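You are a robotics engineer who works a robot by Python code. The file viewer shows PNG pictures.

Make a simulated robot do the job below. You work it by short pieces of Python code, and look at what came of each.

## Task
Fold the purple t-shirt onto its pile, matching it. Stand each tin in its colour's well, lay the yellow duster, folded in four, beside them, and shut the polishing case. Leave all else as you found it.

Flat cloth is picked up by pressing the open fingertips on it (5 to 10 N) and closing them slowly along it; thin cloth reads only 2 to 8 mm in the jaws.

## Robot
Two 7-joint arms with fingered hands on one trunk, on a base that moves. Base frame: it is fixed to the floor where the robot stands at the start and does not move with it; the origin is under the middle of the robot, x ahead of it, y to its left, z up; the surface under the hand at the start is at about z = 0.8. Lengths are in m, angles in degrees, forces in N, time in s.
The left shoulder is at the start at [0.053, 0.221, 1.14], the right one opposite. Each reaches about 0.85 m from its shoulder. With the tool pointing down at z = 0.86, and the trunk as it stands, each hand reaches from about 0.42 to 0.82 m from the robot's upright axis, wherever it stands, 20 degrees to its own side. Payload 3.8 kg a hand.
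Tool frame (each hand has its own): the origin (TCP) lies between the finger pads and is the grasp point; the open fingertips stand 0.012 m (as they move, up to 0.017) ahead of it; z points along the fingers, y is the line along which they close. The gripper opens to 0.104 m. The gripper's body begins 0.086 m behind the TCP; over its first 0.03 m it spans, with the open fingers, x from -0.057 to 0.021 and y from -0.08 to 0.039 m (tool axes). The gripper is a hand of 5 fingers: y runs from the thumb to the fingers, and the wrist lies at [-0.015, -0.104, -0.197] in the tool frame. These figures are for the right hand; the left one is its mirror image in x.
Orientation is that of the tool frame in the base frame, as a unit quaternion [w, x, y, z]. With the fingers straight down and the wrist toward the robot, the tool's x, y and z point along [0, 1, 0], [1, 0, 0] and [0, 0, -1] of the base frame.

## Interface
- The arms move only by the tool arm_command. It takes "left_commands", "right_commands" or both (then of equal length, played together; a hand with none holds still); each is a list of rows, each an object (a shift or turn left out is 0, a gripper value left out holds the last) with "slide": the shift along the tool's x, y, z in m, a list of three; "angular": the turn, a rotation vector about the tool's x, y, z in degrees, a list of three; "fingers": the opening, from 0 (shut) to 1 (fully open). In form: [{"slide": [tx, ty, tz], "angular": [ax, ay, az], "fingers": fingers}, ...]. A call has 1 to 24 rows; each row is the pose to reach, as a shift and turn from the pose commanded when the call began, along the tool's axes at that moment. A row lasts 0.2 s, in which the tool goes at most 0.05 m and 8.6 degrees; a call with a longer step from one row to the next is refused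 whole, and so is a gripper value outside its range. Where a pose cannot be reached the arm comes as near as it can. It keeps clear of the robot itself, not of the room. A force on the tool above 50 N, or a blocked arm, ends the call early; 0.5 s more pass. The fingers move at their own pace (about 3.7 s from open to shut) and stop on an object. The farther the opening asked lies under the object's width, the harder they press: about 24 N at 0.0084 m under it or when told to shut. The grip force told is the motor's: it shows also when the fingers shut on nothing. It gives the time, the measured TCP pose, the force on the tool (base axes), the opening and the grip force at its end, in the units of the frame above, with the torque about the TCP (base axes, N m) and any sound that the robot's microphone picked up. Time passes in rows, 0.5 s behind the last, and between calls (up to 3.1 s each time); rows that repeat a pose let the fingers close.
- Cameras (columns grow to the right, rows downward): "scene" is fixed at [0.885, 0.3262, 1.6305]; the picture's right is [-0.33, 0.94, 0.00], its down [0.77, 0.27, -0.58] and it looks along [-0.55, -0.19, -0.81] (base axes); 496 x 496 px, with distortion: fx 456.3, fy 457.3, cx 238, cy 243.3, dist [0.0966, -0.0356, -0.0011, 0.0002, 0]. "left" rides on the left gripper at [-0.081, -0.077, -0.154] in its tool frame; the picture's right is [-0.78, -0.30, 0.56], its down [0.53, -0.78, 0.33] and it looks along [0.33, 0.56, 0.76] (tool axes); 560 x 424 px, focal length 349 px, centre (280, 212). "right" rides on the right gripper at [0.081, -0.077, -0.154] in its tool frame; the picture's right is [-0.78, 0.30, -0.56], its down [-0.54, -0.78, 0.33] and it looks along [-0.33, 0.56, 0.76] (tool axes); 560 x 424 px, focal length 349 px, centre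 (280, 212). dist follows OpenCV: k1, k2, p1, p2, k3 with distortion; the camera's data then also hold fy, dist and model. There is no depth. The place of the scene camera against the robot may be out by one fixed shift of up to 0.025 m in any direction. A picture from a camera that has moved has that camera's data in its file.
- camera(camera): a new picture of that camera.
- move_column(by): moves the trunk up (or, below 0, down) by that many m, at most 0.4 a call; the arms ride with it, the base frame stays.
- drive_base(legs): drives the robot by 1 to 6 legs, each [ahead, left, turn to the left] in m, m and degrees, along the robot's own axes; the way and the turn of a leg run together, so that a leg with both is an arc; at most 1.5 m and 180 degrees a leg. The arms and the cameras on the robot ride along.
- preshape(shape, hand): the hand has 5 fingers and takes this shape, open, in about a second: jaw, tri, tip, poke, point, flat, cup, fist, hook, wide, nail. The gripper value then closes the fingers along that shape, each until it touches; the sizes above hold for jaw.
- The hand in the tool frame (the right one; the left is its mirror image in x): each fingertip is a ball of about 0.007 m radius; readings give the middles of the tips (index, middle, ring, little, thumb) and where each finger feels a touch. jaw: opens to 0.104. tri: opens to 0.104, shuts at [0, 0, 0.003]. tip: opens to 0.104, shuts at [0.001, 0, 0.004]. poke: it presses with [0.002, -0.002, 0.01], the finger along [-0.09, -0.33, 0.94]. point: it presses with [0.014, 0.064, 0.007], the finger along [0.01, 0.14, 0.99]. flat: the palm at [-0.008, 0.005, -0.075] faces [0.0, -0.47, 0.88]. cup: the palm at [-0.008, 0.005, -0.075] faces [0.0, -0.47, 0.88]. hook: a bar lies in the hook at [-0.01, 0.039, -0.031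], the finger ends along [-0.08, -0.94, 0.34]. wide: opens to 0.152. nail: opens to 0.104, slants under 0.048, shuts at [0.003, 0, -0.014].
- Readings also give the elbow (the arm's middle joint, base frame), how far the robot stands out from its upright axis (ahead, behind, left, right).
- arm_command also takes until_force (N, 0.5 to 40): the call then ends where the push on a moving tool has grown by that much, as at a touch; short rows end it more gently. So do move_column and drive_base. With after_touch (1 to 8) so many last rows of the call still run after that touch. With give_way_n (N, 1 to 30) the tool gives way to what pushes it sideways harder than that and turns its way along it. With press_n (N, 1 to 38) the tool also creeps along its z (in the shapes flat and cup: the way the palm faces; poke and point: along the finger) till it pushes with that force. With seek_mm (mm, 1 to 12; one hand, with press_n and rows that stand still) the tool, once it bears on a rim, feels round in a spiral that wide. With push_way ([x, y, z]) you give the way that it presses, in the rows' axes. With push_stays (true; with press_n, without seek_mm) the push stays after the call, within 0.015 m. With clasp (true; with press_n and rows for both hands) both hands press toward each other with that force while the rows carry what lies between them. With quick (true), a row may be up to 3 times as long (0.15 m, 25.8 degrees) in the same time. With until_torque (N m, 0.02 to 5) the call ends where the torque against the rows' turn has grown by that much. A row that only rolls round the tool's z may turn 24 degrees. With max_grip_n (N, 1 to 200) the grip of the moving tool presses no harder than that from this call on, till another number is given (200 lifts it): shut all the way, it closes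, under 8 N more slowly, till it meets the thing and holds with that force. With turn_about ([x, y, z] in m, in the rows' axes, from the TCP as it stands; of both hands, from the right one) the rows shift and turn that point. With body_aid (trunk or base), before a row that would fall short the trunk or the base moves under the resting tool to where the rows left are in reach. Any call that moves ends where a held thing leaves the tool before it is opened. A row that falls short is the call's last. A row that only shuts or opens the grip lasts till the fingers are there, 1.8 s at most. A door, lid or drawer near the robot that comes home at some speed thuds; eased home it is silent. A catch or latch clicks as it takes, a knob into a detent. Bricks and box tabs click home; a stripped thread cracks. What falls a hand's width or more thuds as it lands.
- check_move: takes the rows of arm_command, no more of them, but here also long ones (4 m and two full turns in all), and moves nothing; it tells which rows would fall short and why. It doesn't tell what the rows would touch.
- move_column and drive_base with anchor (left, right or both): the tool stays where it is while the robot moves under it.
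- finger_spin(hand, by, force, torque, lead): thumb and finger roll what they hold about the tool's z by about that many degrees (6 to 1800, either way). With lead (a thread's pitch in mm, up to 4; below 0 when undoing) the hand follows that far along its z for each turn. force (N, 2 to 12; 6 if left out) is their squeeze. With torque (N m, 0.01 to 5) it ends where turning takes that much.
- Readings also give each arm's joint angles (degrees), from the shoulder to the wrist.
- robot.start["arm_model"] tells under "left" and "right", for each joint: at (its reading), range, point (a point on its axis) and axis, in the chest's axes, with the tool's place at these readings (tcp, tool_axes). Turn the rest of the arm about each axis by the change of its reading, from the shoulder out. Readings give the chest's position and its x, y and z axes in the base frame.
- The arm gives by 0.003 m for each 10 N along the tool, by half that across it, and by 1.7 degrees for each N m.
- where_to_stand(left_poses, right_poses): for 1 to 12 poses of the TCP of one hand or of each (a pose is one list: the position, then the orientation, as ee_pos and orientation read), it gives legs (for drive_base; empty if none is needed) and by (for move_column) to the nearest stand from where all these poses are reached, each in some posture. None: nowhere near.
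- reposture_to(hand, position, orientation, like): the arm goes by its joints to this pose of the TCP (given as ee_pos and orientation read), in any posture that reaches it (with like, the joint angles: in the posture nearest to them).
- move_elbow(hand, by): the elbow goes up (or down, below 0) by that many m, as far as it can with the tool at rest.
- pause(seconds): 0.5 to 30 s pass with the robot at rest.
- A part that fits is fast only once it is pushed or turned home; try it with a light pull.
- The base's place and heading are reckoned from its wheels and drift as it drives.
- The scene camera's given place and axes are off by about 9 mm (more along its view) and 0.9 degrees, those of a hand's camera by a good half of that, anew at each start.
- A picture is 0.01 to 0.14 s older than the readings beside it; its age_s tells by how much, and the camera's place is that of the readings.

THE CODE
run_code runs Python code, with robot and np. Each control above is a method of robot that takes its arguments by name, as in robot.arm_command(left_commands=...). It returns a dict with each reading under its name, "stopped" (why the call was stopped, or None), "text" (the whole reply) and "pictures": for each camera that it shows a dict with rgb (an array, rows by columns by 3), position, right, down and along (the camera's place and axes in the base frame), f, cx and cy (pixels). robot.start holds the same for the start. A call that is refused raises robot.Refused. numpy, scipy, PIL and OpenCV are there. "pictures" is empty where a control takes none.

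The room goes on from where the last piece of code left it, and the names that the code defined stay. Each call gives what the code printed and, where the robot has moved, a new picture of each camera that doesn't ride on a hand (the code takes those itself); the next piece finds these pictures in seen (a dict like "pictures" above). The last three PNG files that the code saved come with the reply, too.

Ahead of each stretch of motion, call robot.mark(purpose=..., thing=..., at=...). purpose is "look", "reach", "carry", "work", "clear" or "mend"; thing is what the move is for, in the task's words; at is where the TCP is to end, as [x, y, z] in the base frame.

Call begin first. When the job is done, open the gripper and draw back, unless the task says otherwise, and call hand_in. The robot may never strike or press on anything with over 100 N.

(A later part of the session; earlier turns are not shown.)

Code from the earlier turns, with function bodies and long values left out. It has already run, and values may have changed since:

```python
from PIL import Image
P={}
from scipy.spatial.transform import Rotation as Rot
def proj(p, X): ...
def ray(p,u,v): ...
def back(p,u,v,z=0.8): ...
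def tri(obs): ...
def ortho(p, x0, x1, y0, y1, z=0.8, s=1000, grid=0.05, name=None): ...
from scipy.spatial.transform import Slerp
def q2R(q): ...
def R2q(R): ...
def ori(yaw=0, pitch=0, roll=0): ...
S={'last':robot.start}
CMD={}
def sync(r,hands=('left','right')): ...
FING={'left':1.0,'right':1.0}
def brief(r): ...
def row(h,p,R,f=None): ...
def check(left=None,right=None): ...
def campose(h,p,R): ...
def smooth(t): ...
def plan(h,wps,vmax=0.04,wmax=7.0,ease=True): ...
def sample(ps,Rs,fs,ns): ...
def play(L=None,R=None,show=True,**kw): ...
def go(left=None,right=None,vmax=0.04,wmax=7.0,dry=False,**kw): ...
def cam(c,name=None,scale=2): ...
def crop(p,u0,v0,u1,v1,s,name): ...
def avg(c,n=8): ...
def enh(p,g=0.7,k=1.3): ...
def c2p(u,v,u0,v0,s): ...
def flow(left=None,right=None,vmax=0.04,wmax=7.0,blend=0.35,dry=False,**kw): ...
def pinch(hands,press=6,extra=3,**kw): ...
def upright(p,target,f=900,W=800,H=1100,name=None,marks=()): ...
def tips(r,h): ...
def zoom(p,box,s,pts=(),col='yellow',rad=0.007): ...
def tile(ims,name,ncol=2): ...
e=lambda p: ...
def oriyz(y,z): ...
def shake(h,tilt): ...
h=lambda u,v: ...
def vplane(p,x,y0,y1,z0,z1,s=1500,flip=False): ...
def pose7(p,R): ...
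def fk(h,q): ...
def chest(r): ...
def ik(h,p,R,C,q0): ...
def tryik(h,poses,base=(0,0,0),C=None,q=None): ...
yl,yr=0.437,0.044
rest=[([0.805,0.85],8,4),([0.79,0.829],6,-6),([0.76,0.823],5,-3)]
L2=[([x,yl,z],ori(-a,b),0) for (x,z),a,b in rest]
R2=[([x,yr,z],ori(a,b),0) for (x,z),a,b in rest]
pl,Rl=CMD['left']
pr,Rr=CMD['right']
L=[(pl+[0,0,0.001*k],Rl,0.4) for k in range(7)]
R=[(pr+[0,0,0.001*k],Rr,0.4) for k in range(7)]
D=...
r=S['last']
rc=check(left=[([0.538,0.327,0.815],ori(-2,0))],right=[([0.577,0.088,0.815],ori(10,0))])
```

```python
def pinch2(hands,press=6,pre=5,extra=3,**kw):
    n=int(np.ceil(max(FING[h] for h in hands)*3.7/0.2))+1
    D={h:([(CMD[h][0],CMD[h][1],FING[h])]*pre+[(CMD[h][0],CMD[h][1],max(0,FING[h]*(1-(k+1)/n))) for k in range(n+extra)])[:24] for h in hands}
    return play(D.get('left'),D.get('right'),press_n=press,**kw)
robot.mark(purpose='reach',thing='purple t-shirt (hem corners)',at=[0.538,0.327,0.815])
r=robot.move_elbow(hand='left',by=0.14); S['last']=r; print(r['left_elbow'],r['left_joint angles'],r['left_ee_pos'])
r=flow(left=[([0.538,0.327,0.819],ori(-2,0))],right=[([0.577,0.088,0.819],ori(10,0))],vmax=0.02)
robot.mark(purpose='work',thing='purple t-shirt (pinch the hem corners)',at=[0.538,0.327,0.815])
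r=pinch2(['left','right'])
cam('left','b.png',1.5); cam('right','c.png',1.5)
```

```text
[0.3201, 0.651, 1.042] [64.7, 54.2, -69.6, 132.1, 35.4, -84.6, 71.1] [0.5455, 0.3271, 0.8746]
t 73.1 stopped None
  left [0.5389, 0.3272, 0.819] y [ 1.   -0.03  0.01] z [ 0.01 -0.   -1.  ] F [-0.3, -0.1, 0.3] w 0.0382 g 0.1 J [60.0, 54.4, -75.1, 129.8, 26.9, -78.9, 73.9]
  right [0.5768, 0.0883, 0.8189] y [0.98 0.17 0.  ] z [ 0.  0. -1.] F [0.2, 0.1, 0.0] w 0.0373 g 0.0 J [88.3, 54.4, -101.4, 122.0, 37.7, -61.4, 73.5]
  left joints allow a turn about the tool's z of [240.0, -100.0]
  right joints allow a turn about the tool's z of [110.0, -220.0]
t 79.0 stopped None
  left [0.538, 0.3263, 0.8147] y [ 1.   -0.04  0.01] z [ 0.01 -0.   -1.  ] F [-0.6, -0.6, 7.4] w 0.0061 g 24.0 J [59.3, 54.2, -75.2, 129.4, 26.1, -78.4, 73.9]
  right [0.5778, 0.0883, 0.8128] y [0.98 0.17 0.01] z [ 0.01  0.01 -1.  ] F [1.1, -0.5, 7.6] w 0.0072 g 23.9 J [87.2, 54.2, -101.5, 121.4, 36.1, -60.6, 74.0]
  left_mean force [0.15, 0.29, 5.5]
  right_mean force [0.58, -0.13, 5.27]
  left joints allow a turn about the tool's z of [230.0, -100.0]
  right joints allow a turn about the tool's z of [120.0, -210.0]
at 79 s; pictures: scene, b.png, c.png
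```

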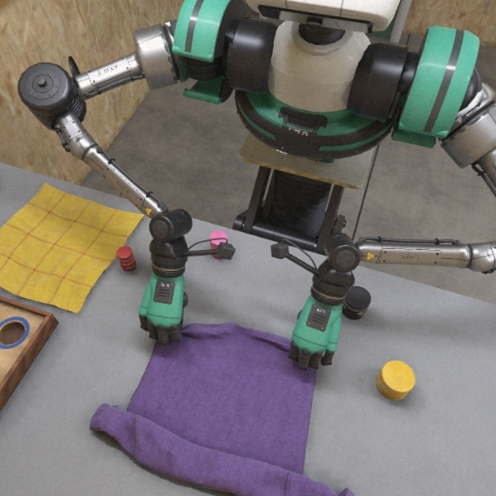

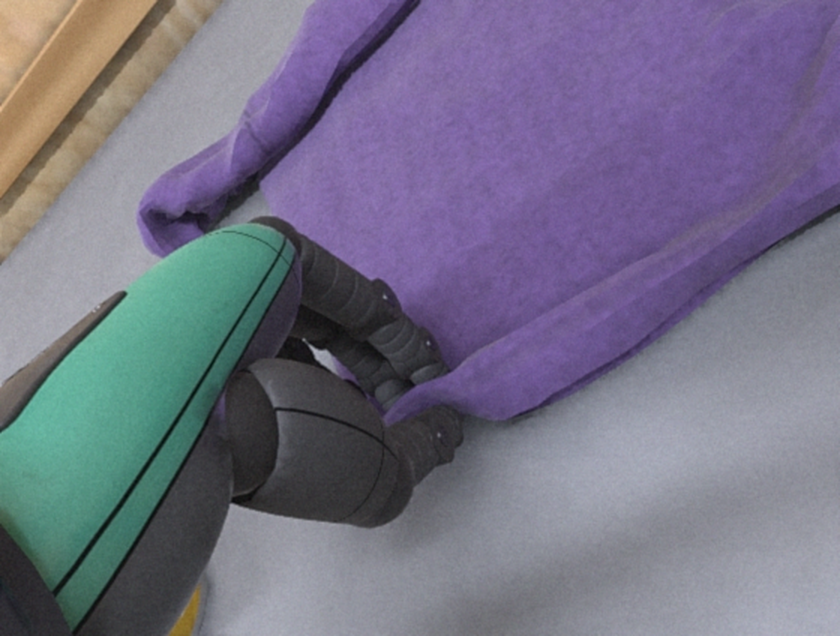

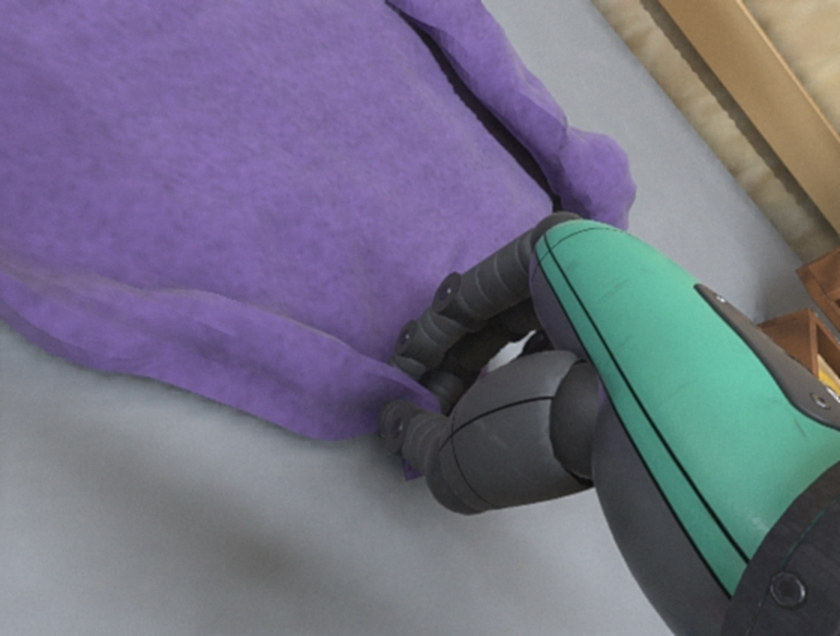

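```python
yl,yr=0.341,0.091
Lw=[([0.56,0.33,0.875],ori(-3,3),0),([0.68,0.337,1.02],ori(-6,18),0),([0.78,yl,1.15],ori(-8,33),0),([0.84,yl,1.25],ori(-8,42),0)]
Rw=[([0.59,0.088,0.875],ori(10,3),0),([0.69,0.089,1.02],ori(9,18),0),([0.78,yr,1.15],ori(8,33),0),([0.84,yr,1.25],ori(8,42),0)]
rc=check(left=Lw,right=Rw)
if rc['text'].startswith('every row'):
    robot.mark(purpose='work',thing='purple t-shirt (hang it from the hem to unroll it)',at=[0.84,yl,1.25])
    r=flow(left=Lw,right=Rw,vmax=0.027)
    cam('left','b.png',1.5); cam('right','c.png',1.5)
```

```text
every row is in reach
left fingertips at the last pose, as now bent (base frame): [[0.853, 0.336, 1.251], [0.853, 0.353, 1.25], [0.85, 0.368, 1.25], [0.846, 0.385, 1.26], [0.84, 0.342, 1.242]]
right fingertips at the last pose, as now bent (base frame): [[0.853, 0.102, 1.249], [0.854, 0.084, 1.249], [0.851, 0.067, 1.249], [0.847, 0.05, 1.259], [0.839, 0.095, 1.241]]
t 84.5 stopped None
  left [0.8428, 0.342, 1.2454] y [ 0.74 -0.1   0.66] z [ 0.66 -0.09 -0.75] F [-0.3, 0.1, -0.2] w 0.0055 g 24.0 J [97.7, 31.3, -56.6, 78.0, 36.8, -55.6, 37.5]
  right [0.8431, 0.0937, 1.2439] y [0.74 0.11 0.66] z [ 0.65  0.09 -0.75] F [-0.1, -0.1, -0.7] w 0.0047 g 24.4 J [114.0, 33.6, -82.4, 76.7, 45.9, -47.5, 50.9]
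  left joints allow a turn about the tool's z of [80.0, -90.0]
  right joints allow a turn about the tool's z of [90.0, -70.0]
at 85 s; pictures: scene, b.png, c.png
```

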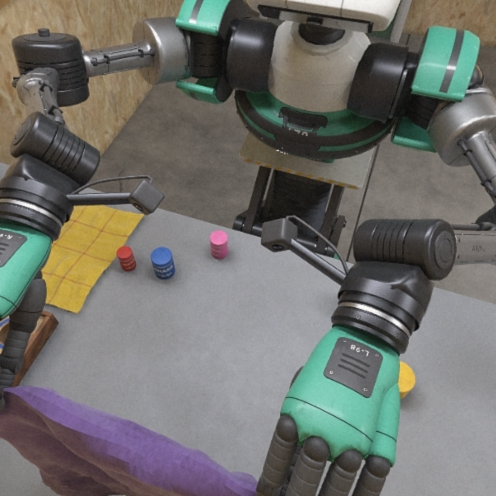

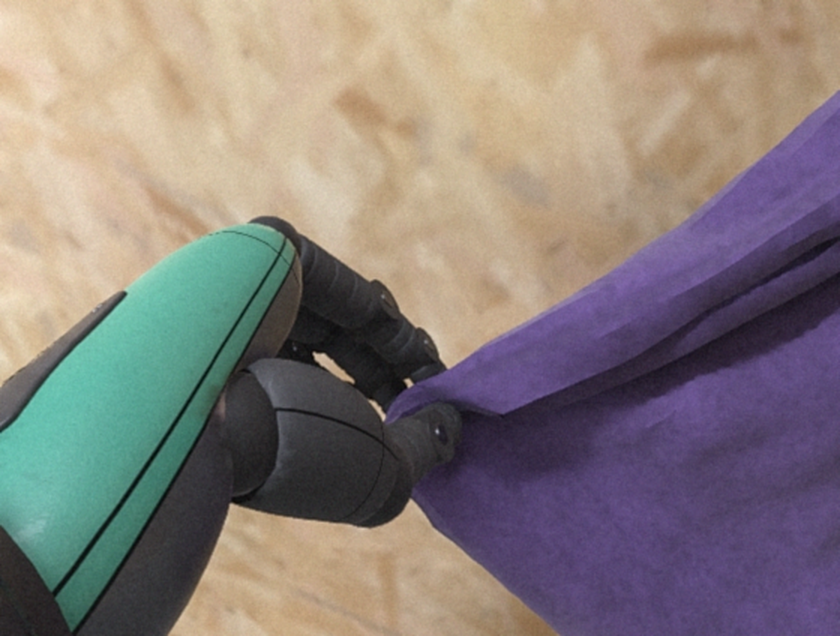

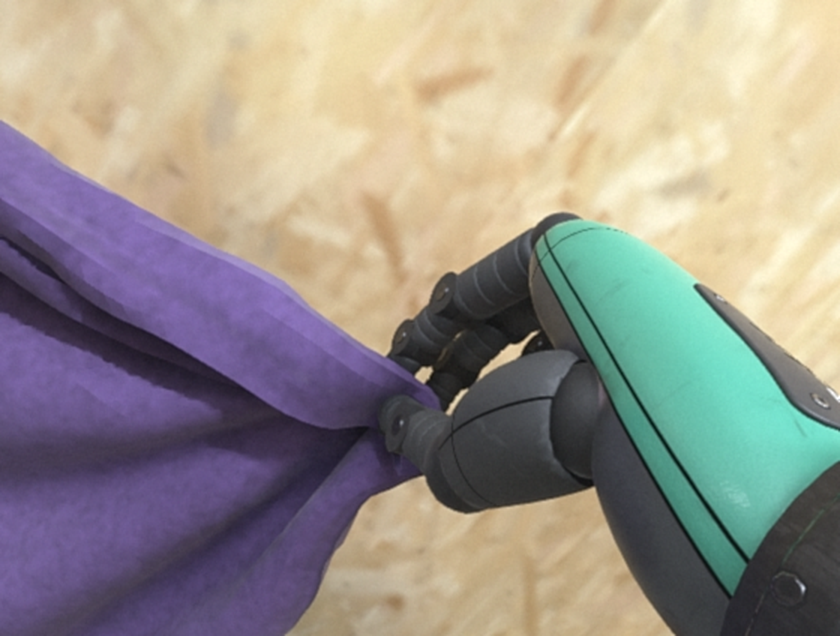

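```python
W=[([0.89,1.235],8,45),([0.855,1.155],8,38),([0.735,1.04],8,20),([0.625,0.94],8,4)]
Lw=[([x,yl+0.002,z],ori(-a,b),0) for (x,z),a,b in W]; Rw=[([x,yr-0.002,z],ori(a,b),0) for (x,z),a,b in W]
rc=check(left=Lw,right=Rw)
if rc['text'].startswith('every row'):
    robot.mark(purpose='work',thing='purple t-shirt (lay it flat, face down)',at=[0.515,yl,0.826])
    r=flow(left=Lw,right=Rw,vmax=0.023)
    s=avg('scene',3); l=avg('left',3); rr=avg('right',3)
    tile([ortho(enh(l),0.6,1.02,0.1,0.55,z=0.805,s=1400),ortho(enh(rr),0.6,1.02,-0.1,0.35,z=0.805,s=1400)],'a.png')
    tile([Image.fromarray(l['rgb']),Image.fromarray(rr['rgb'])],'b.png')
```

```text
every row is in reach
left fingertips at the last pose, as now bent (base frame): [[0.638, 0.337, 0.934], [0.637, 0.355, 0.934], [0.634, 0.37, 0.937], [0.638, 0.386, 0.949], [0.622, 0.343, 0.937]]
right fingertips at the last pose, as now bent (base frame): [[0.636, 0.099, 0.933], [0.638, 0.08, 0.933], [0.634, 0.063, 0.937], [0.636, 0.048, 0.949], [0.622, 0.091, 0.936]]
t 92.3 stopped None
  left [0.6256, 0.3438, 0.9362] y [ 0.99 -0.13  0.07] z [ 0.06 -0.01 -1.  ] F [-0.1, -0.3, 0.2] w 0.0053 g 24.4 J [72.2, 52.9, -63.7, 119.9, 45.7, -77.5, 55.0]
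  right [0.6259, 0.0894, 0.936] y [0.99 0.14 0.06] z [ 0.06  0.01 -1.  ] F [0.2, 0.1, -0.3] w 0.004 g 23.9 J [97.7, 53.0, -91.7, 118.8, 52.1, -68.3, 65.6]
  left joints allow a turn about the tool's z of [210.0, -120.0]
  right joints allow a turn about the tool's z of [120.0, -210.0]
at 93 s; pictures: scene, a.png, b.png
```

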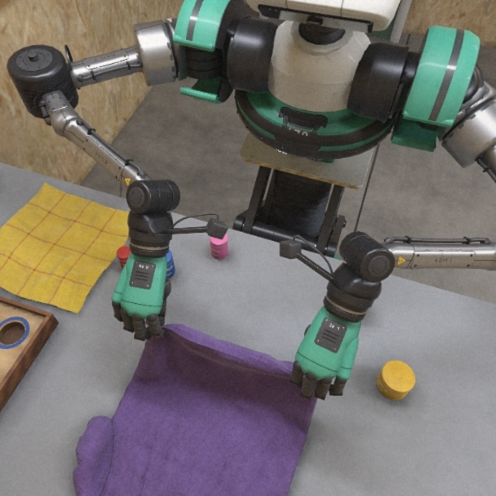

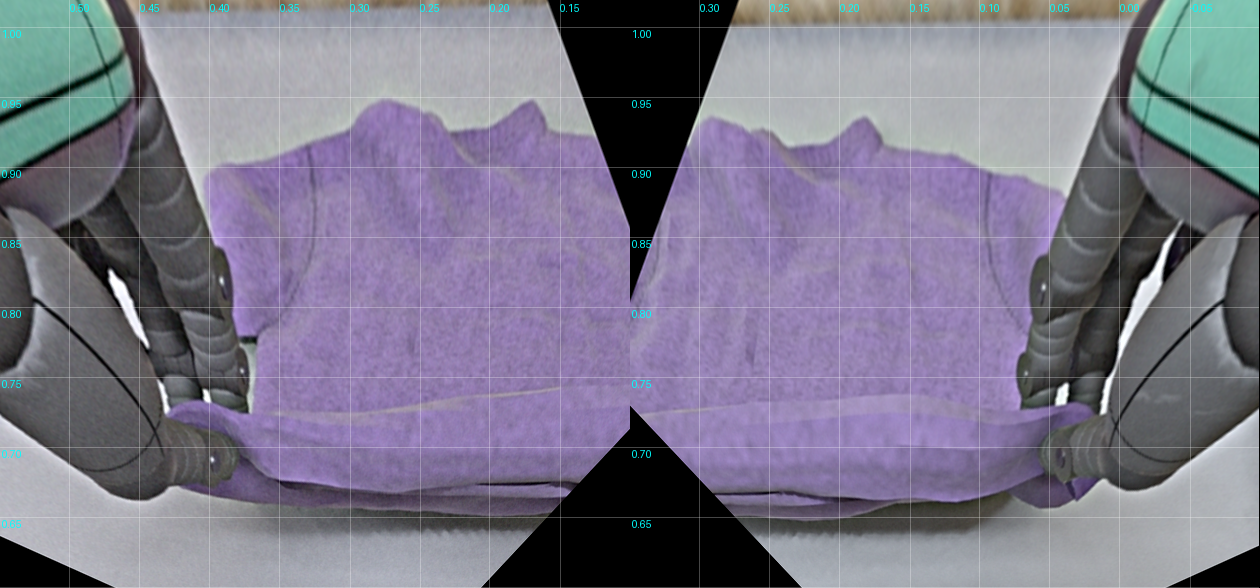

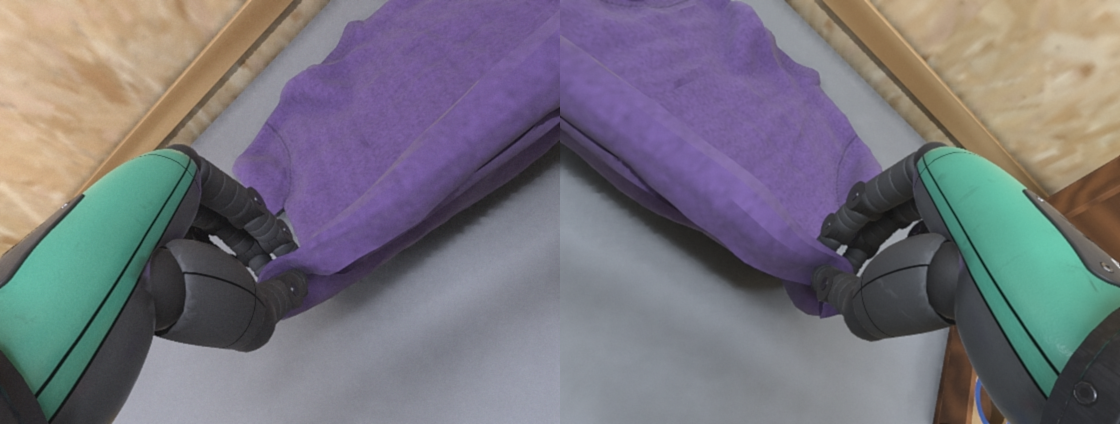

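```python
W=[([0.55,0.868],10,0),([0.512,0.83],12,0),([0.505,0.8155],12,0)]
Lw=[([x,yl+0.004,z],ori(-a,b),0) for (x,z),a,b in W]; Rw=[([x,yr-0.002,z],ori(a,b),0) for (x,z),a,b in W]
endL=[([0.488,yl+0.008,0.8155],ori(-12,0)),([0.50,yl+0.008,0.9],ori(-12,0))]; endR=[([0.488,yr-0.006,0.8155],ori(12,0)),([0.50,yr-0.006,0.9],ori(12,0))]
rc=check(left=Lw+endL,right=Rw+endR)
if rc['text'].startswith('every row'):
    D=flow(left=Lw,right=Rw,vmax=0.02,dry=True)
    for k in range(1,8):
        t=k/7
        D['left'].append((np.array(Lw[-1][0])*(1-t)+np.array(endL[0][0])*t,endL[0][1],0.34*t))
        D['right'].append((np.array(Rw[-1][0])*(1-t)+np.array(endR[0][0])*t,endR[0][1],0.34*t))
    r=play(D['left'],D['right'])
    cam('left','b.png',1.5); cam('right','c.png',1.5)
    s=avg('scene',3); ortho(enh(s),0.4,0.92,-0.1,0.55,z=0.805,s=1600,name='a.png')
```

```text
every row is in reach
left fingertips at the last pose, as now bent (base frame): [[0.511, 0.343, 0.893], [0.512, 0.36, 0.894], [0.511, 0.375, 0.897], [0.516, 0.39, 0.909], [0.496, 0.35, 0.896]]
right fingertips at the last pose, as now bent (base frame): [[0.509, 0.095, 0.893], [0.512, 0.076, 0.893], [0.51, 0.06, 0.898], [0.515, 0.044, 0.91], [0.496, 0.086, 0.897]]
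t 96.7 stopped None
  left [0.4876, 0.3492, 0.8145] y [ 0.98 -0.2  -0.  ] z [-0.  0. -1.] F [-0.8, 0.2, 5.4] w 0.0405 g 0.0 J [54.4, 66.6, -74.4, 139.3, 26.3, -69.3, 67.1]
  right [0.4865, 0.0846, 0.8135] y [ 0.98  0.21 -0.  ] z [-0. -0. -1.] F [0.1, -0.3, 2.0] w 0.0419 g 0.1 J [83.7, 62.7, -104.0, 138.5, 27.8, -66.7, 78.9]
  left joints allow a turn about the tool's z of [240.0, -100.0]
  right joints allow a turn about the tool's z of [100.0, -240.0]
at 97 s; pictures: scene, b.png, c.png, a.png
```

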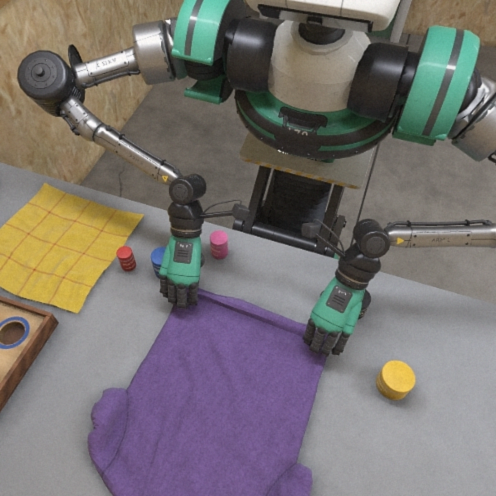

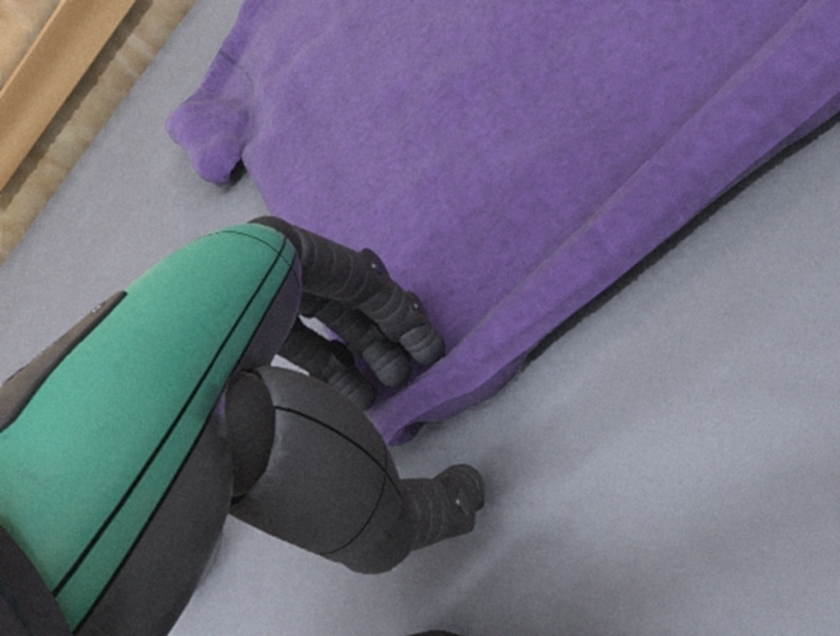

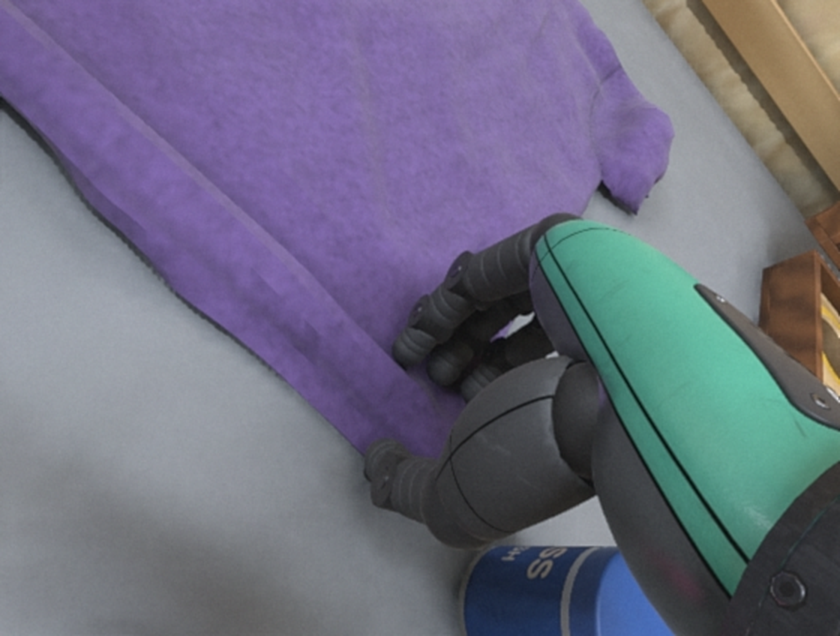

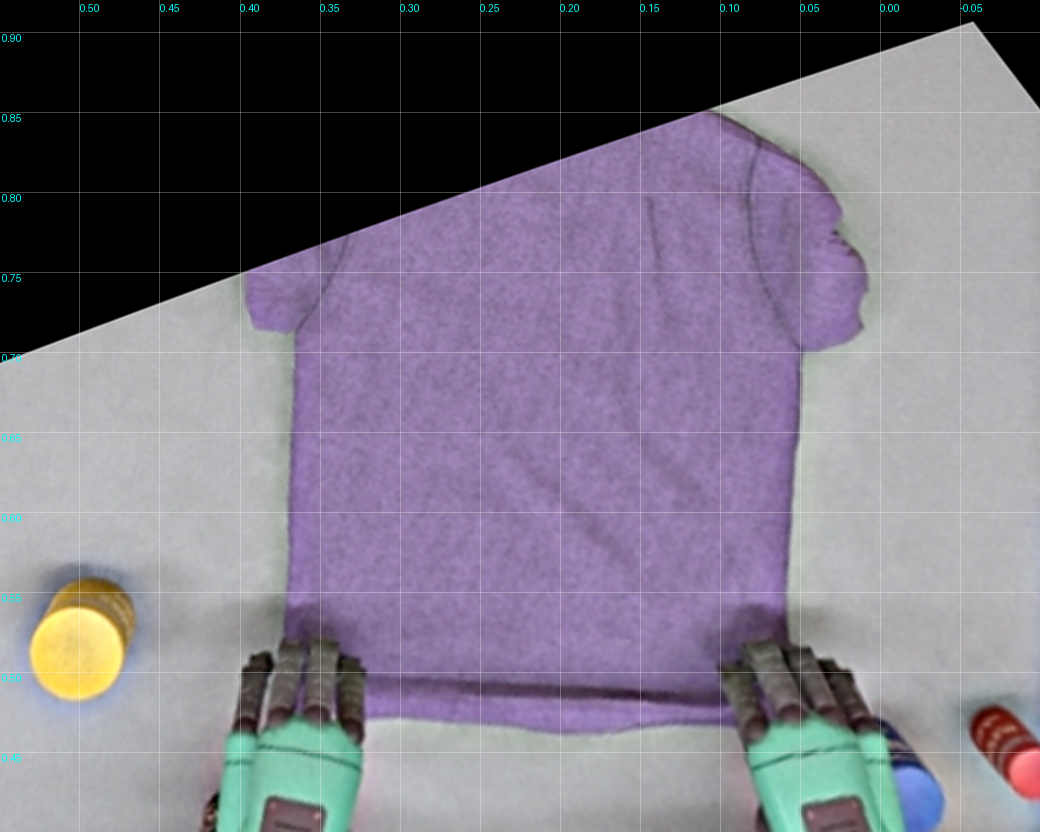

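```python
RL=ori(-80,0,18); RR=ori(88,0,0)
Lw=[([0.495,0.352,0.88],ori(-14,0),0.36),([0.64,0.39,0.93],ori(-45,0,8),0.36),([0.77,0.38,0.885],RL,0.36)]
Rw=[([0.495,0.086,0.89],ori(14,0),0.36),([0.51,0.19,0.92],ori(50,0),0.32),([0.515,0.348,0.88],RR,0.3)]
Lf=[([0.77,0.38,0.815],RL),([0.77,0.30,0.90],ori(-80,-10,18)),([0.77,0.22,0.83],ori(-80,-20,22))]
Rf=[([0.515,0.348,0.815],RR),([0.515,0.30,0.865],ori(88,18)),([0.515,0.25,0.83],ori(88,35))]
rc=check(left=Lw+Lf,right=Rw+Rf)
```

```text
every row is in reach
left fingertips at the last pose, as now bent (base frame): [[0.77, 0.201, 0.812], [0.787, 0.201, 0.818], [0.8, 0.2, 0.827], [0.811, 0.194, 0.842], [0.767, 0.247, 0.832]]
right fingertips at the last pose, as now bent (base frame): [[0.509, 0.267, 0.835], [0.526, 0.269, 0.835], [0.541, 0.262, 0.836], [0.557, 0.256, 0.846], [0.513, 0.239, 0.817]]
at 98 s; pictures: scene
```

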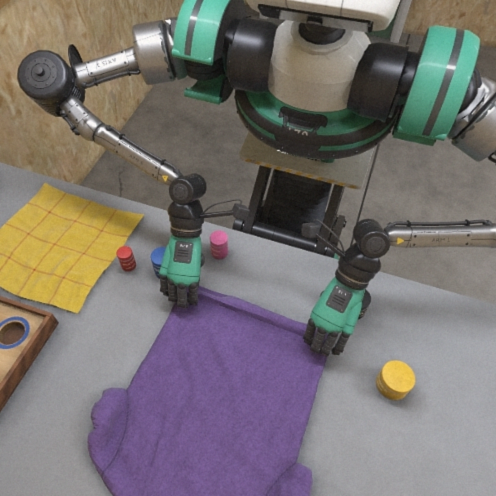

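```python
robot.mark(purpose='reach',thing='purple t-shirt (left edge: sleeve and hem)',at=[0.77,0.38,0.815])
r=flow(left=Lw,right=Rw,vmax=0.035)
s=avg('scene',3); l=avg('left',4); rr=avg('right',4); P['f1']=(s,l,rr)
ortho(enh(s),0.4,0.92,-0.1,0.55,z=0.805,s=1600,name='a.png')
tile([ortho(enh(l),0.6,0.95,0.1,0.48,z=0.805,s=1800),ortho(enh(rr),0.4,0.75,0.15,0.53,z=0.805,s=1800)],'b.png')
tile([Image.fromarray(enh(l)['rgb']),Image.fromarray(enh(rr)['rgb'])],'c.png')
```

```text
t 101.4 stopped None
  left [0.7699, 0.3814, 0.8811] y [ 0.18 -0.98  0.  ] z [ 0.3   0.05 -0.95] F [-0.1, 0.0, 0.4] w 0.037 g 0.1 J [77.0, 35.7, -63.1, 63.2, 93.4, -61.5, -68.6]
  right [0.514, 0.3482, 0.8758] y [ 0.03  1.   -0.  ] z [-0.01 -0.   -1.  ] F [-0.1, 0.4, 0.2] w 0.0308 g 0.2 J [91.5, 17.2, -93.5, 95.9, 90.8, -49.0, -12.3]
  left joints allow a turn about the tool's z of [40.0, -200.0]
  right joints allow a turn about the tool's z of [160.0, -100.0]
at 101 s; pictures: scene, a.png, b.png, c.png
```

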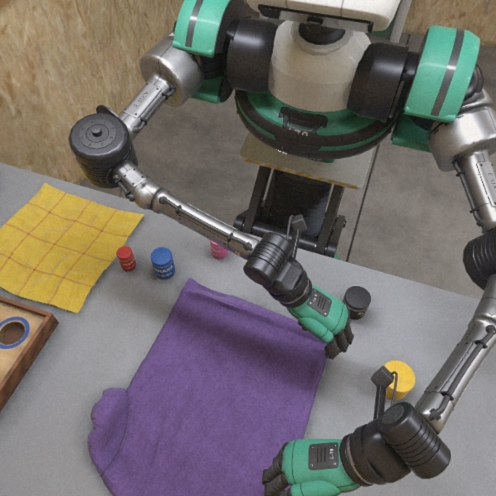

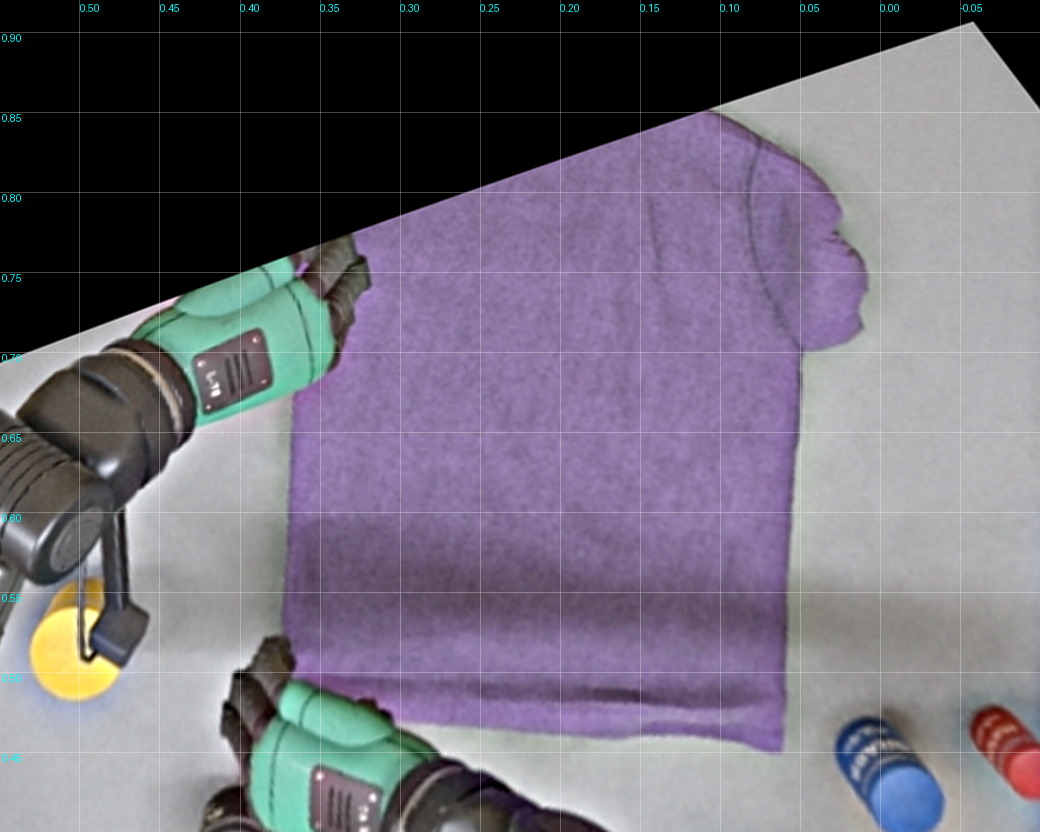

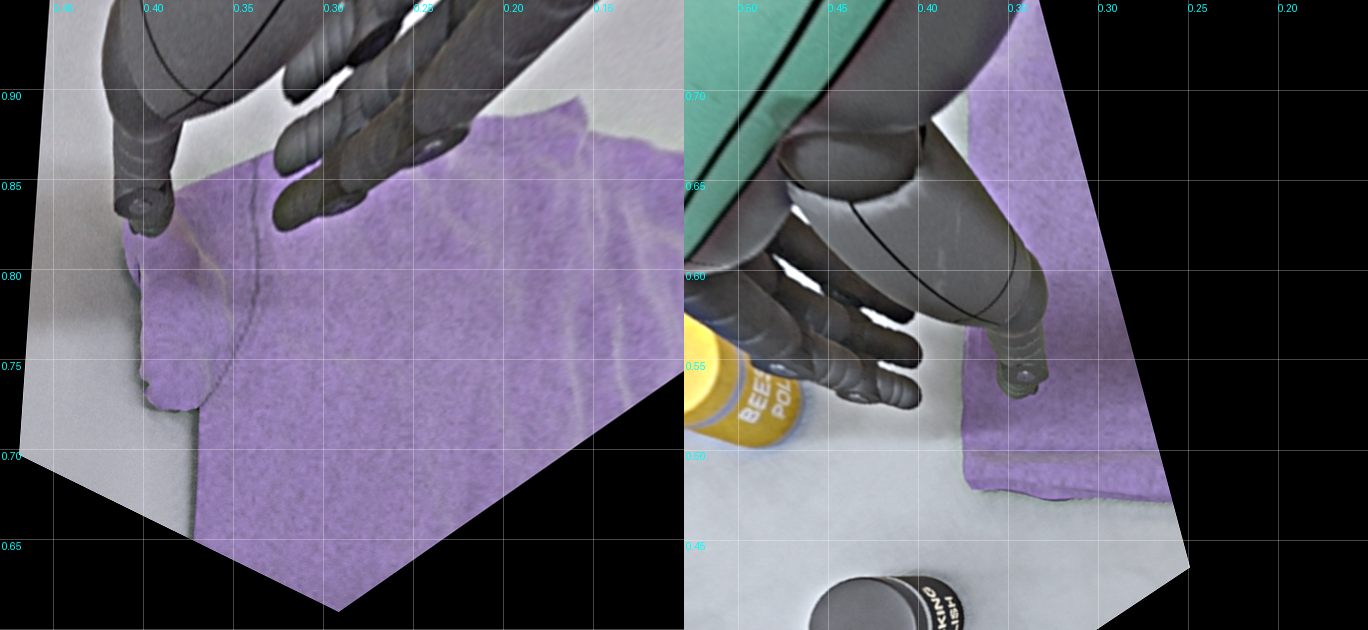

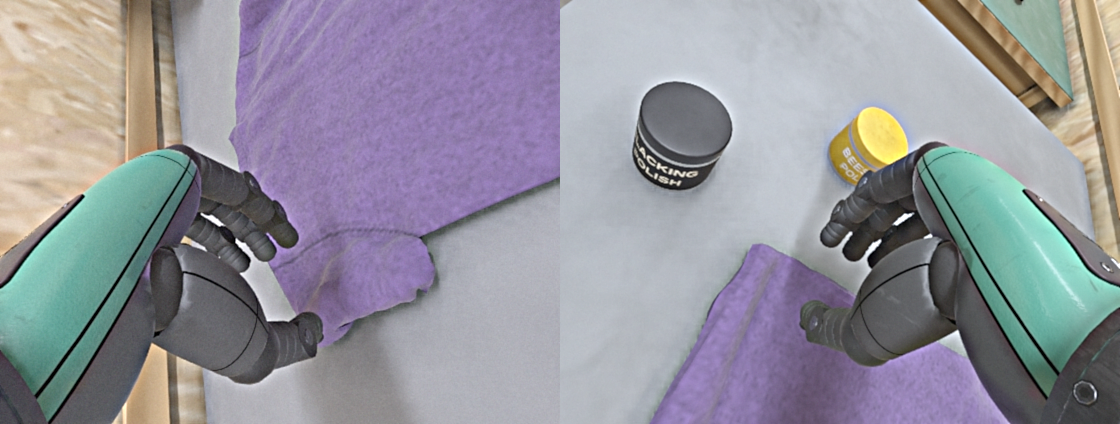

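```python
def pinch3(spec,press=6,pre=5,extra=3,**kw):
    """spec: hand -> shift of the TCP (base axes) while the fingers close"""
    n=int(np.ceil(max(FING[h] for h in spec)*3.7/0.2))+1; D={}
    for h,sh in spec.items():
        p,R=CMD[h]; sh=np.asarray(sh,float)
        D[h]=([(p,R,FING[h])]*pre+[(p+sh*min(1,(k+1)/n),R,max(0,FING[h]*(1-(k+1)/n))) for k in range(n+extra)])[:24]
    return play(D.get('left'),D.get('right'),press_n=press,**kw)
RL=ori(-86,0,16)
r=flow(left=[([0.783,0.381,0.823],RL,0.36)],right=[([0.513,0.359,0.820],RR,0.25)],vmax=0.02)
robot.mark(purpose='work',thing='purple t-shirt (pinch the left edge)',at=[0.783,0.367,0.815])
r=pinch3({'left':[0,-0.014,0],'right':[0,-0.009,0]},pre=6)
cam('left','b.png',1.5); cam('right','c.png',1.5)
```

```text
t 103.1 stopped None
  left [0.7829, 0.383, 0.8186] y [ 0.07 -1.    0.  ] z [ 0.27  0.02 -0.96] F [-0.2, -0.1, 0.6] w 0.037 g 0.0 J [75.4, 25.5, -61.1, 42.8, 97.2, -64.5, -87.3]
  right [0.5115, 0.3583, 0.8162] y [ 0.03  1.   -0.  ] z [-0.01 -0.   -1.  ] F [0.2, 0.0, 0.1] w 0.0262 g 0.1 J [86.7, 14.3, -97.7, 91.7, 86.5, -43.9, -13.2]
  left joints allow a turn about the tool's z of [10.0, -190.0]
  right joints allow a turn about the tool's z of [140.0, -90.0]
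t 107.0 stopped None
  left [0.7849, 0.3693, 0.817] y [ 0.07 -1.    0.  ] z [ 0.28  0.02 -0.96] F [0.1, 1.2, 7.2] w 0.0099 g 23.6 J [75.3, 23.7, -61.0, 41.7, 96.5, -63.6, -86.8]
  right [0.5119, 0.3506, 0.8128] y [0.03 1.   0.  ] z [-0.01  0.   -1.  ] F [-0.4, 1.3, 6.9] w 0.0055 g 24.2 J [86.0, 15.8, -97.5, 92.5, 86.3, -43.4, -14.1]
  left_mean force [0.16, 1.48, 7.19]
  right_mean force [0.44, 0.97, 7.18]
  left joints allow a turn about the tool's z of [10.0, -180.0]
  right joints allow a turn about the tool's z of [140.0, -90.0]
at 107 s; pictures: scene, b.png, c.png
```

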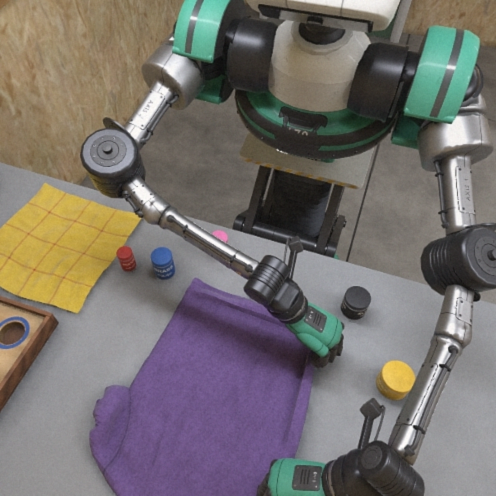

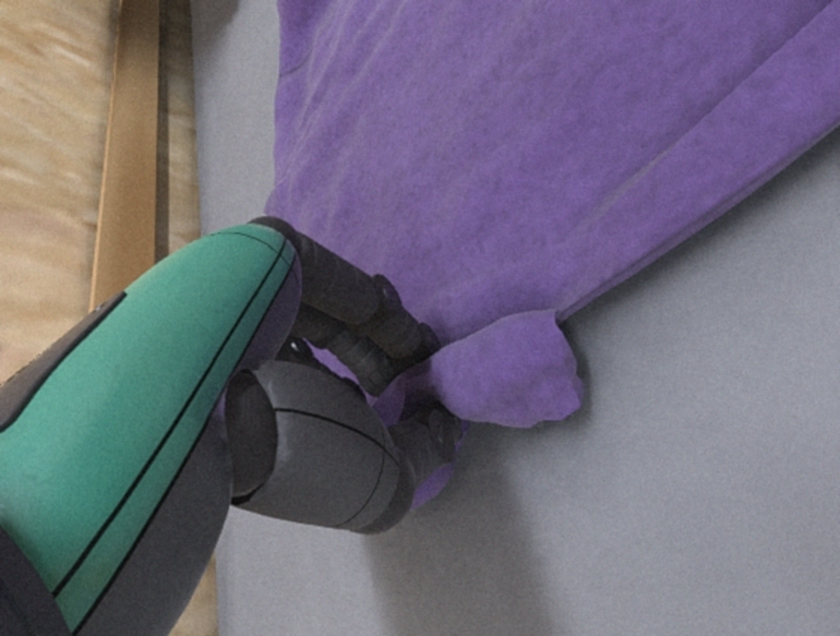

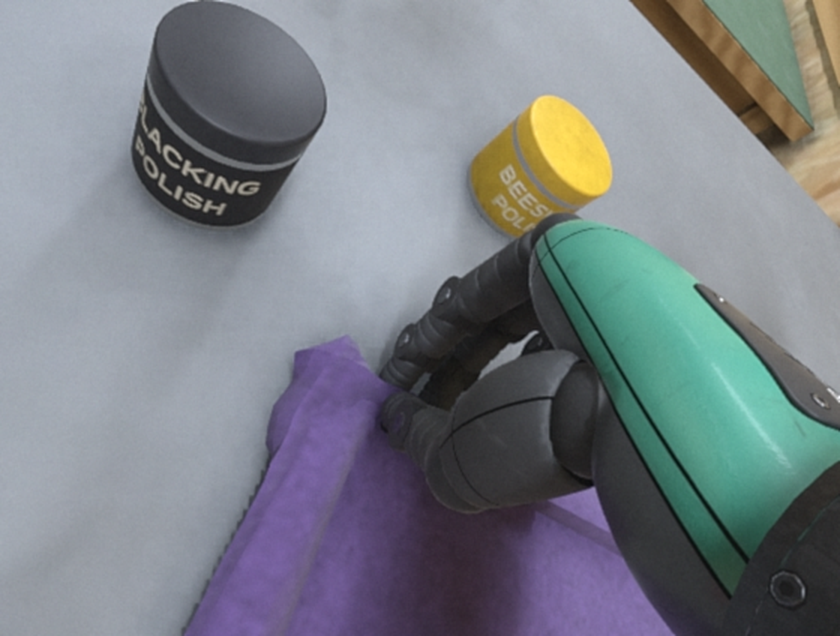

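```python
def arc(p0,p1,hgt,R0_,R1_,n,f=0):
    sl=Slerp([0,1],Rot.concatenate([R0_,R1_])); out=[]
    for k in range(1,n+1):
        t=k/n; t=0.5*t+0.5*smooth(t); a=np.pi*t; s=(1-np.cos(a))/2
        p=np.asarray(p0)*(1-s)+np.asarray(p1)*s+np.array([0,0,hgt*np.sin(a)]); out.append((p,sl(t),f))
    return out
L=arc(CMD['left'][0],[0.783,0.243,0.832],0.052,CMD['left'][1],ori(-86,-20,18),12)
R=arc(CMD['right'][0],[0.512,0.269,0.826],0.031,CMD['right'][1],ori(88,38),12)
rc=check(left=L,right=R)
if rc['text'].startswith('every row'):
    robot.mark(purpose='work',thing='purple t-shirt (fold the left side in)',at=[0.783,0.243,0.832])
    r=play(L,R)
    s=avg('scene',3); l=avg('left',3); rr=avg('right',3)
    ortho(enh(s),0.4,0.92,-0.1,0.55,z=0.805,s=1600,name='a.png')
    tile([ortho(enh(l),0.6,0.95,0.05,0.43,z=0.808,s=1800),ortho(enh(rr),0.4,0.75,0.1,0.48,z=0.808,s=1800)],'b.png')
    tile([Image.fromarray(enh(l)['rgb']),Image.fromarray(enh(rr)['rgb'])],'c.png')
```

```text
every row is in reach
left fingertips at the last pose, as now bent (base frame): [[0.778, 0.233, 0.818], [0.795, 0.234, 0.824], [0.809, 0.235, 0.832], [0.82, 0.228, 0.847], [0.781, 0.245, 0.828]]
right fingertips at the last pose, as now bent (base frame): [[0.505, 0.279, 0.827], [0.523, 0.276, 0.827], [0.539, 0.271, 0.826], [0.555, 0.265, 0.837], [0.51, 0.267, 0.822]]
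t 110.2 stopped None
  left [0.783, 0.2425, 0.8273] y [ 0.06 -0.94 -0.34] z [ 0.28  0.35 -0.89] F [-0.2, -0.4, 0.3] w 0.0054 g 23.9 J [84.0, 1.8, -73.5, 33.0, 76.2, -64.7, -66.6]
  right [0.5126, 0.2675, 0.8227] y [0.03 0.79 0.61] z [ 0.02  0.61 -0.79] F [0.6, -0.3, -0.1] w 0.001 g 24.5 J [50.2, 42.0, -69.4, 101.5, 125.7, -33.6, -78.8]
  left joints allow a turn about the tool's z of [0.0, -130.0]
  right joints allow a turn about the tool's z of [70.0, -150.0]
at 110 s; pictures: scene, a.png, b.png, c.png
```

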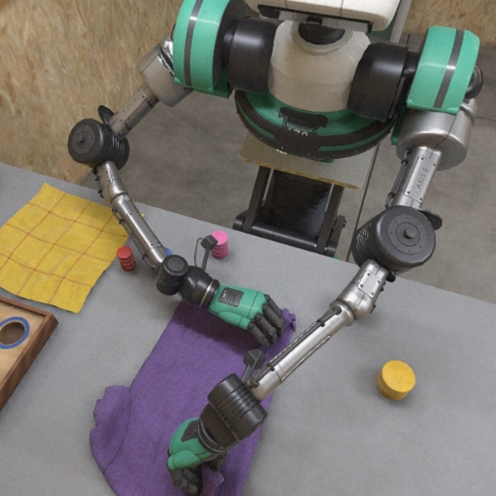

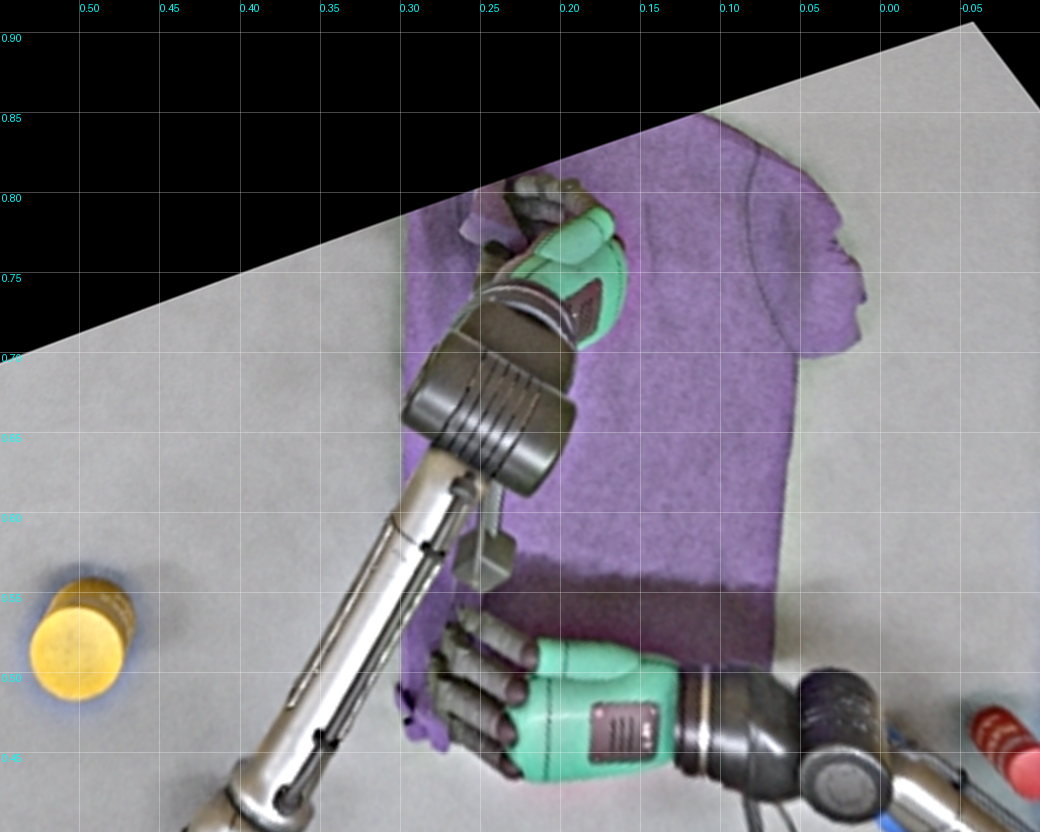

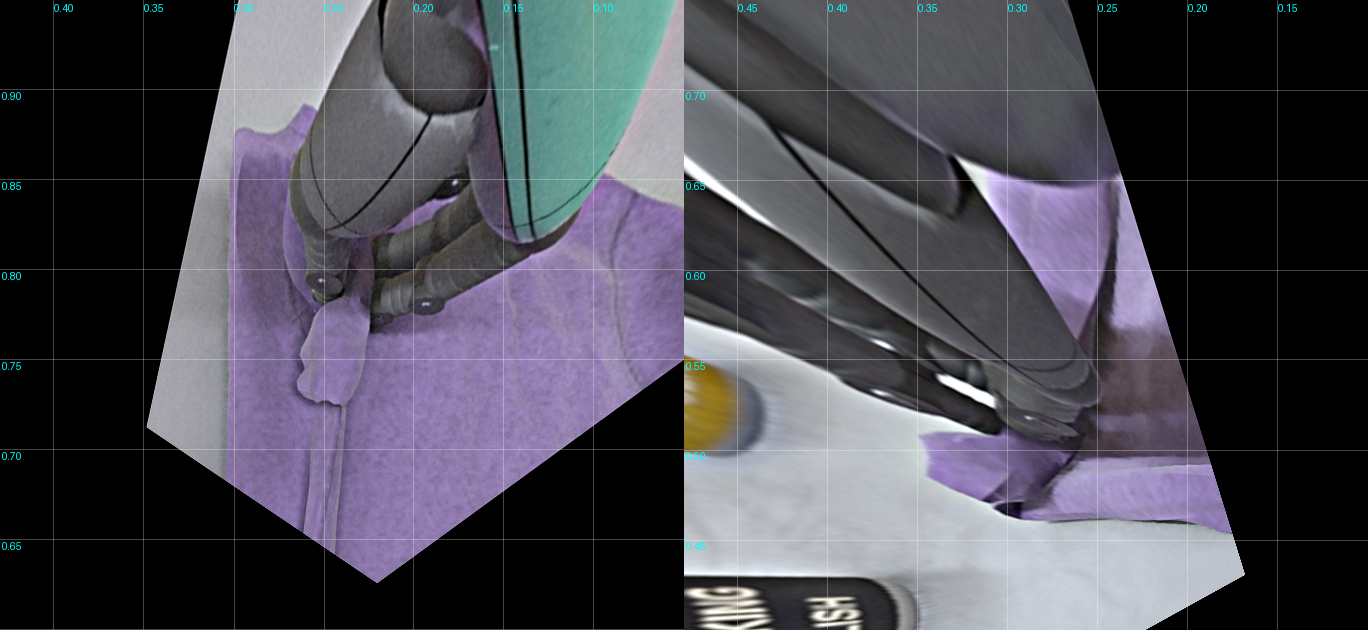

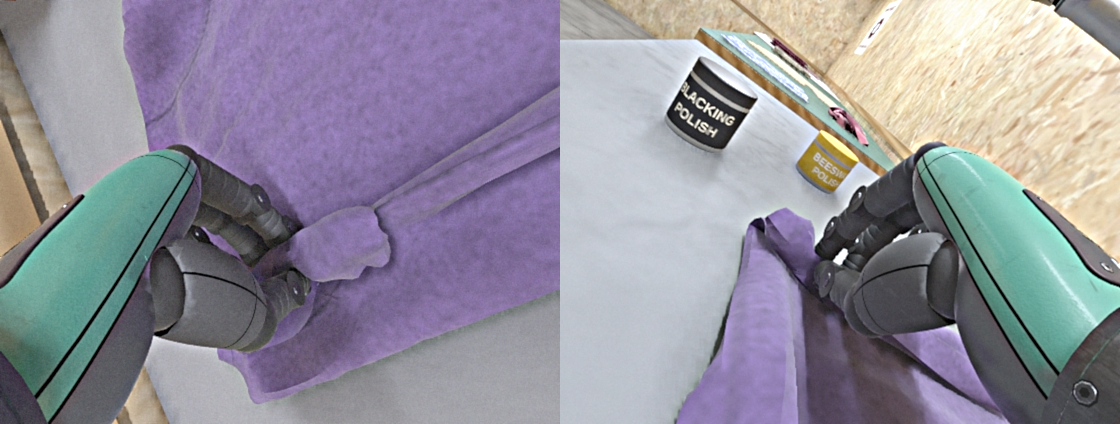

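```python
Lw=[([0.782,0.228,0.835],ori(-86,-12,18),0.36),([0.78,0.19,0.836],ori(-86,-6,20),0.36)]
Rw=[([0.508,0.257,0.828],ori(88,22),0.25),([0.497,0.222,0.827],ori(88,10),0.25)]
D=go(left=Lw,right=Rw,vmax=0.008,wmax=3,dry=True)
n=len(D['left']); print(n)
upL=[([0.775,0.19,0.87],ori(-86,-3,20),0.36),([0.76,0.2,0.92],ori(-86,0,20),0.36)]
upR=[([0.50,0.21,0.86],ori(86,4),0.25),([0.51,0.17,0.92],ori(80,0),0.25)]
rc=check(left=Lw+upL,right=Rw+upR)
if rc['text'].startswith('every row'):
    robot.mark(purpose='clear',thing='purple t-shirt (let the left side lie)',at=[0.76,0.2,0.92])
    sv=dict(CMD); CMD['left']=(np.array(Lw[-1][0]),Lw[-1][1]); CMD['right']=(np.array(Rw[-1][0]),Rw[-1][1])
    D2=go(left=upL,right=upR,vmax=0.025,dry=True); CMD.update(sv)
    r=play(D['left']+D2['left'],D['right']+D2['right'])
    s=avg('scene',3); l=avg('left',3); rr=avg('right',3)
    ortho(enh(s),0.4,0.92,-0.1,0.55,z=0.805,s=1600,name='a.png')
    tile([ortho(enh(l),0.6,0.95,-0.03,0.35,z=0.808,s=1800),ortho(enh(rr),0.4,0.75,0.05,0.43,z=0.808,s=1800)],'b.png')
    tile([Image.fromarray(enh(l)['rgb']),Image.fromarray(enh(rr)['rgb'])],'c.png')
```

```text
11
every row is in reach
left fingertips at the last pose, as now bent (base frame): [[0.755, 0.186, 0.909], [0.771, 0.192, 0.916], [0.786, 0.196, 0.924], [0.796, 0.194, 0.941], [0.757, 0.202, 0.914]]
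right fingertips at the last pose, as now bent (base frame): [[0.506, 0.182, 0.913], [0.522, 0.174, 0.915], [0.537, 0.167, 0.918], [0.553, 0.167, 0.93], [0.509, 0.169, 0.917]]
t 113.9 stopped None
  left [0.7599, 0.1997, 0.9149] y [ 0.07 -1.   -0.01] z [ 0.33  0.03 -0.94] F [-0.2, 0.0, 0.0] w 0.0386 g 0.0 J [82.0, 16.4, -66.3, 61.0, 83.2, -60.6, -56.2]
  right [0.5096, 0.1699, 0.9183] y [ 0.17  0.99 -0.01] z [-0.   -0.01 -1.  ] F [0.3, 0.1, 0.0] w 0.0271 g 0.0 J [93.3, 52.1, -88.7, 119.5, 95.5, -53.8, -16.4]
  left joints allow a turn about the tool's z of [30.0, -170.0]
  right joints allow a turn about the tool's z of [160.0, -170.0]
at 114 s; pictures: scene, a.png, b.png, c.png
```

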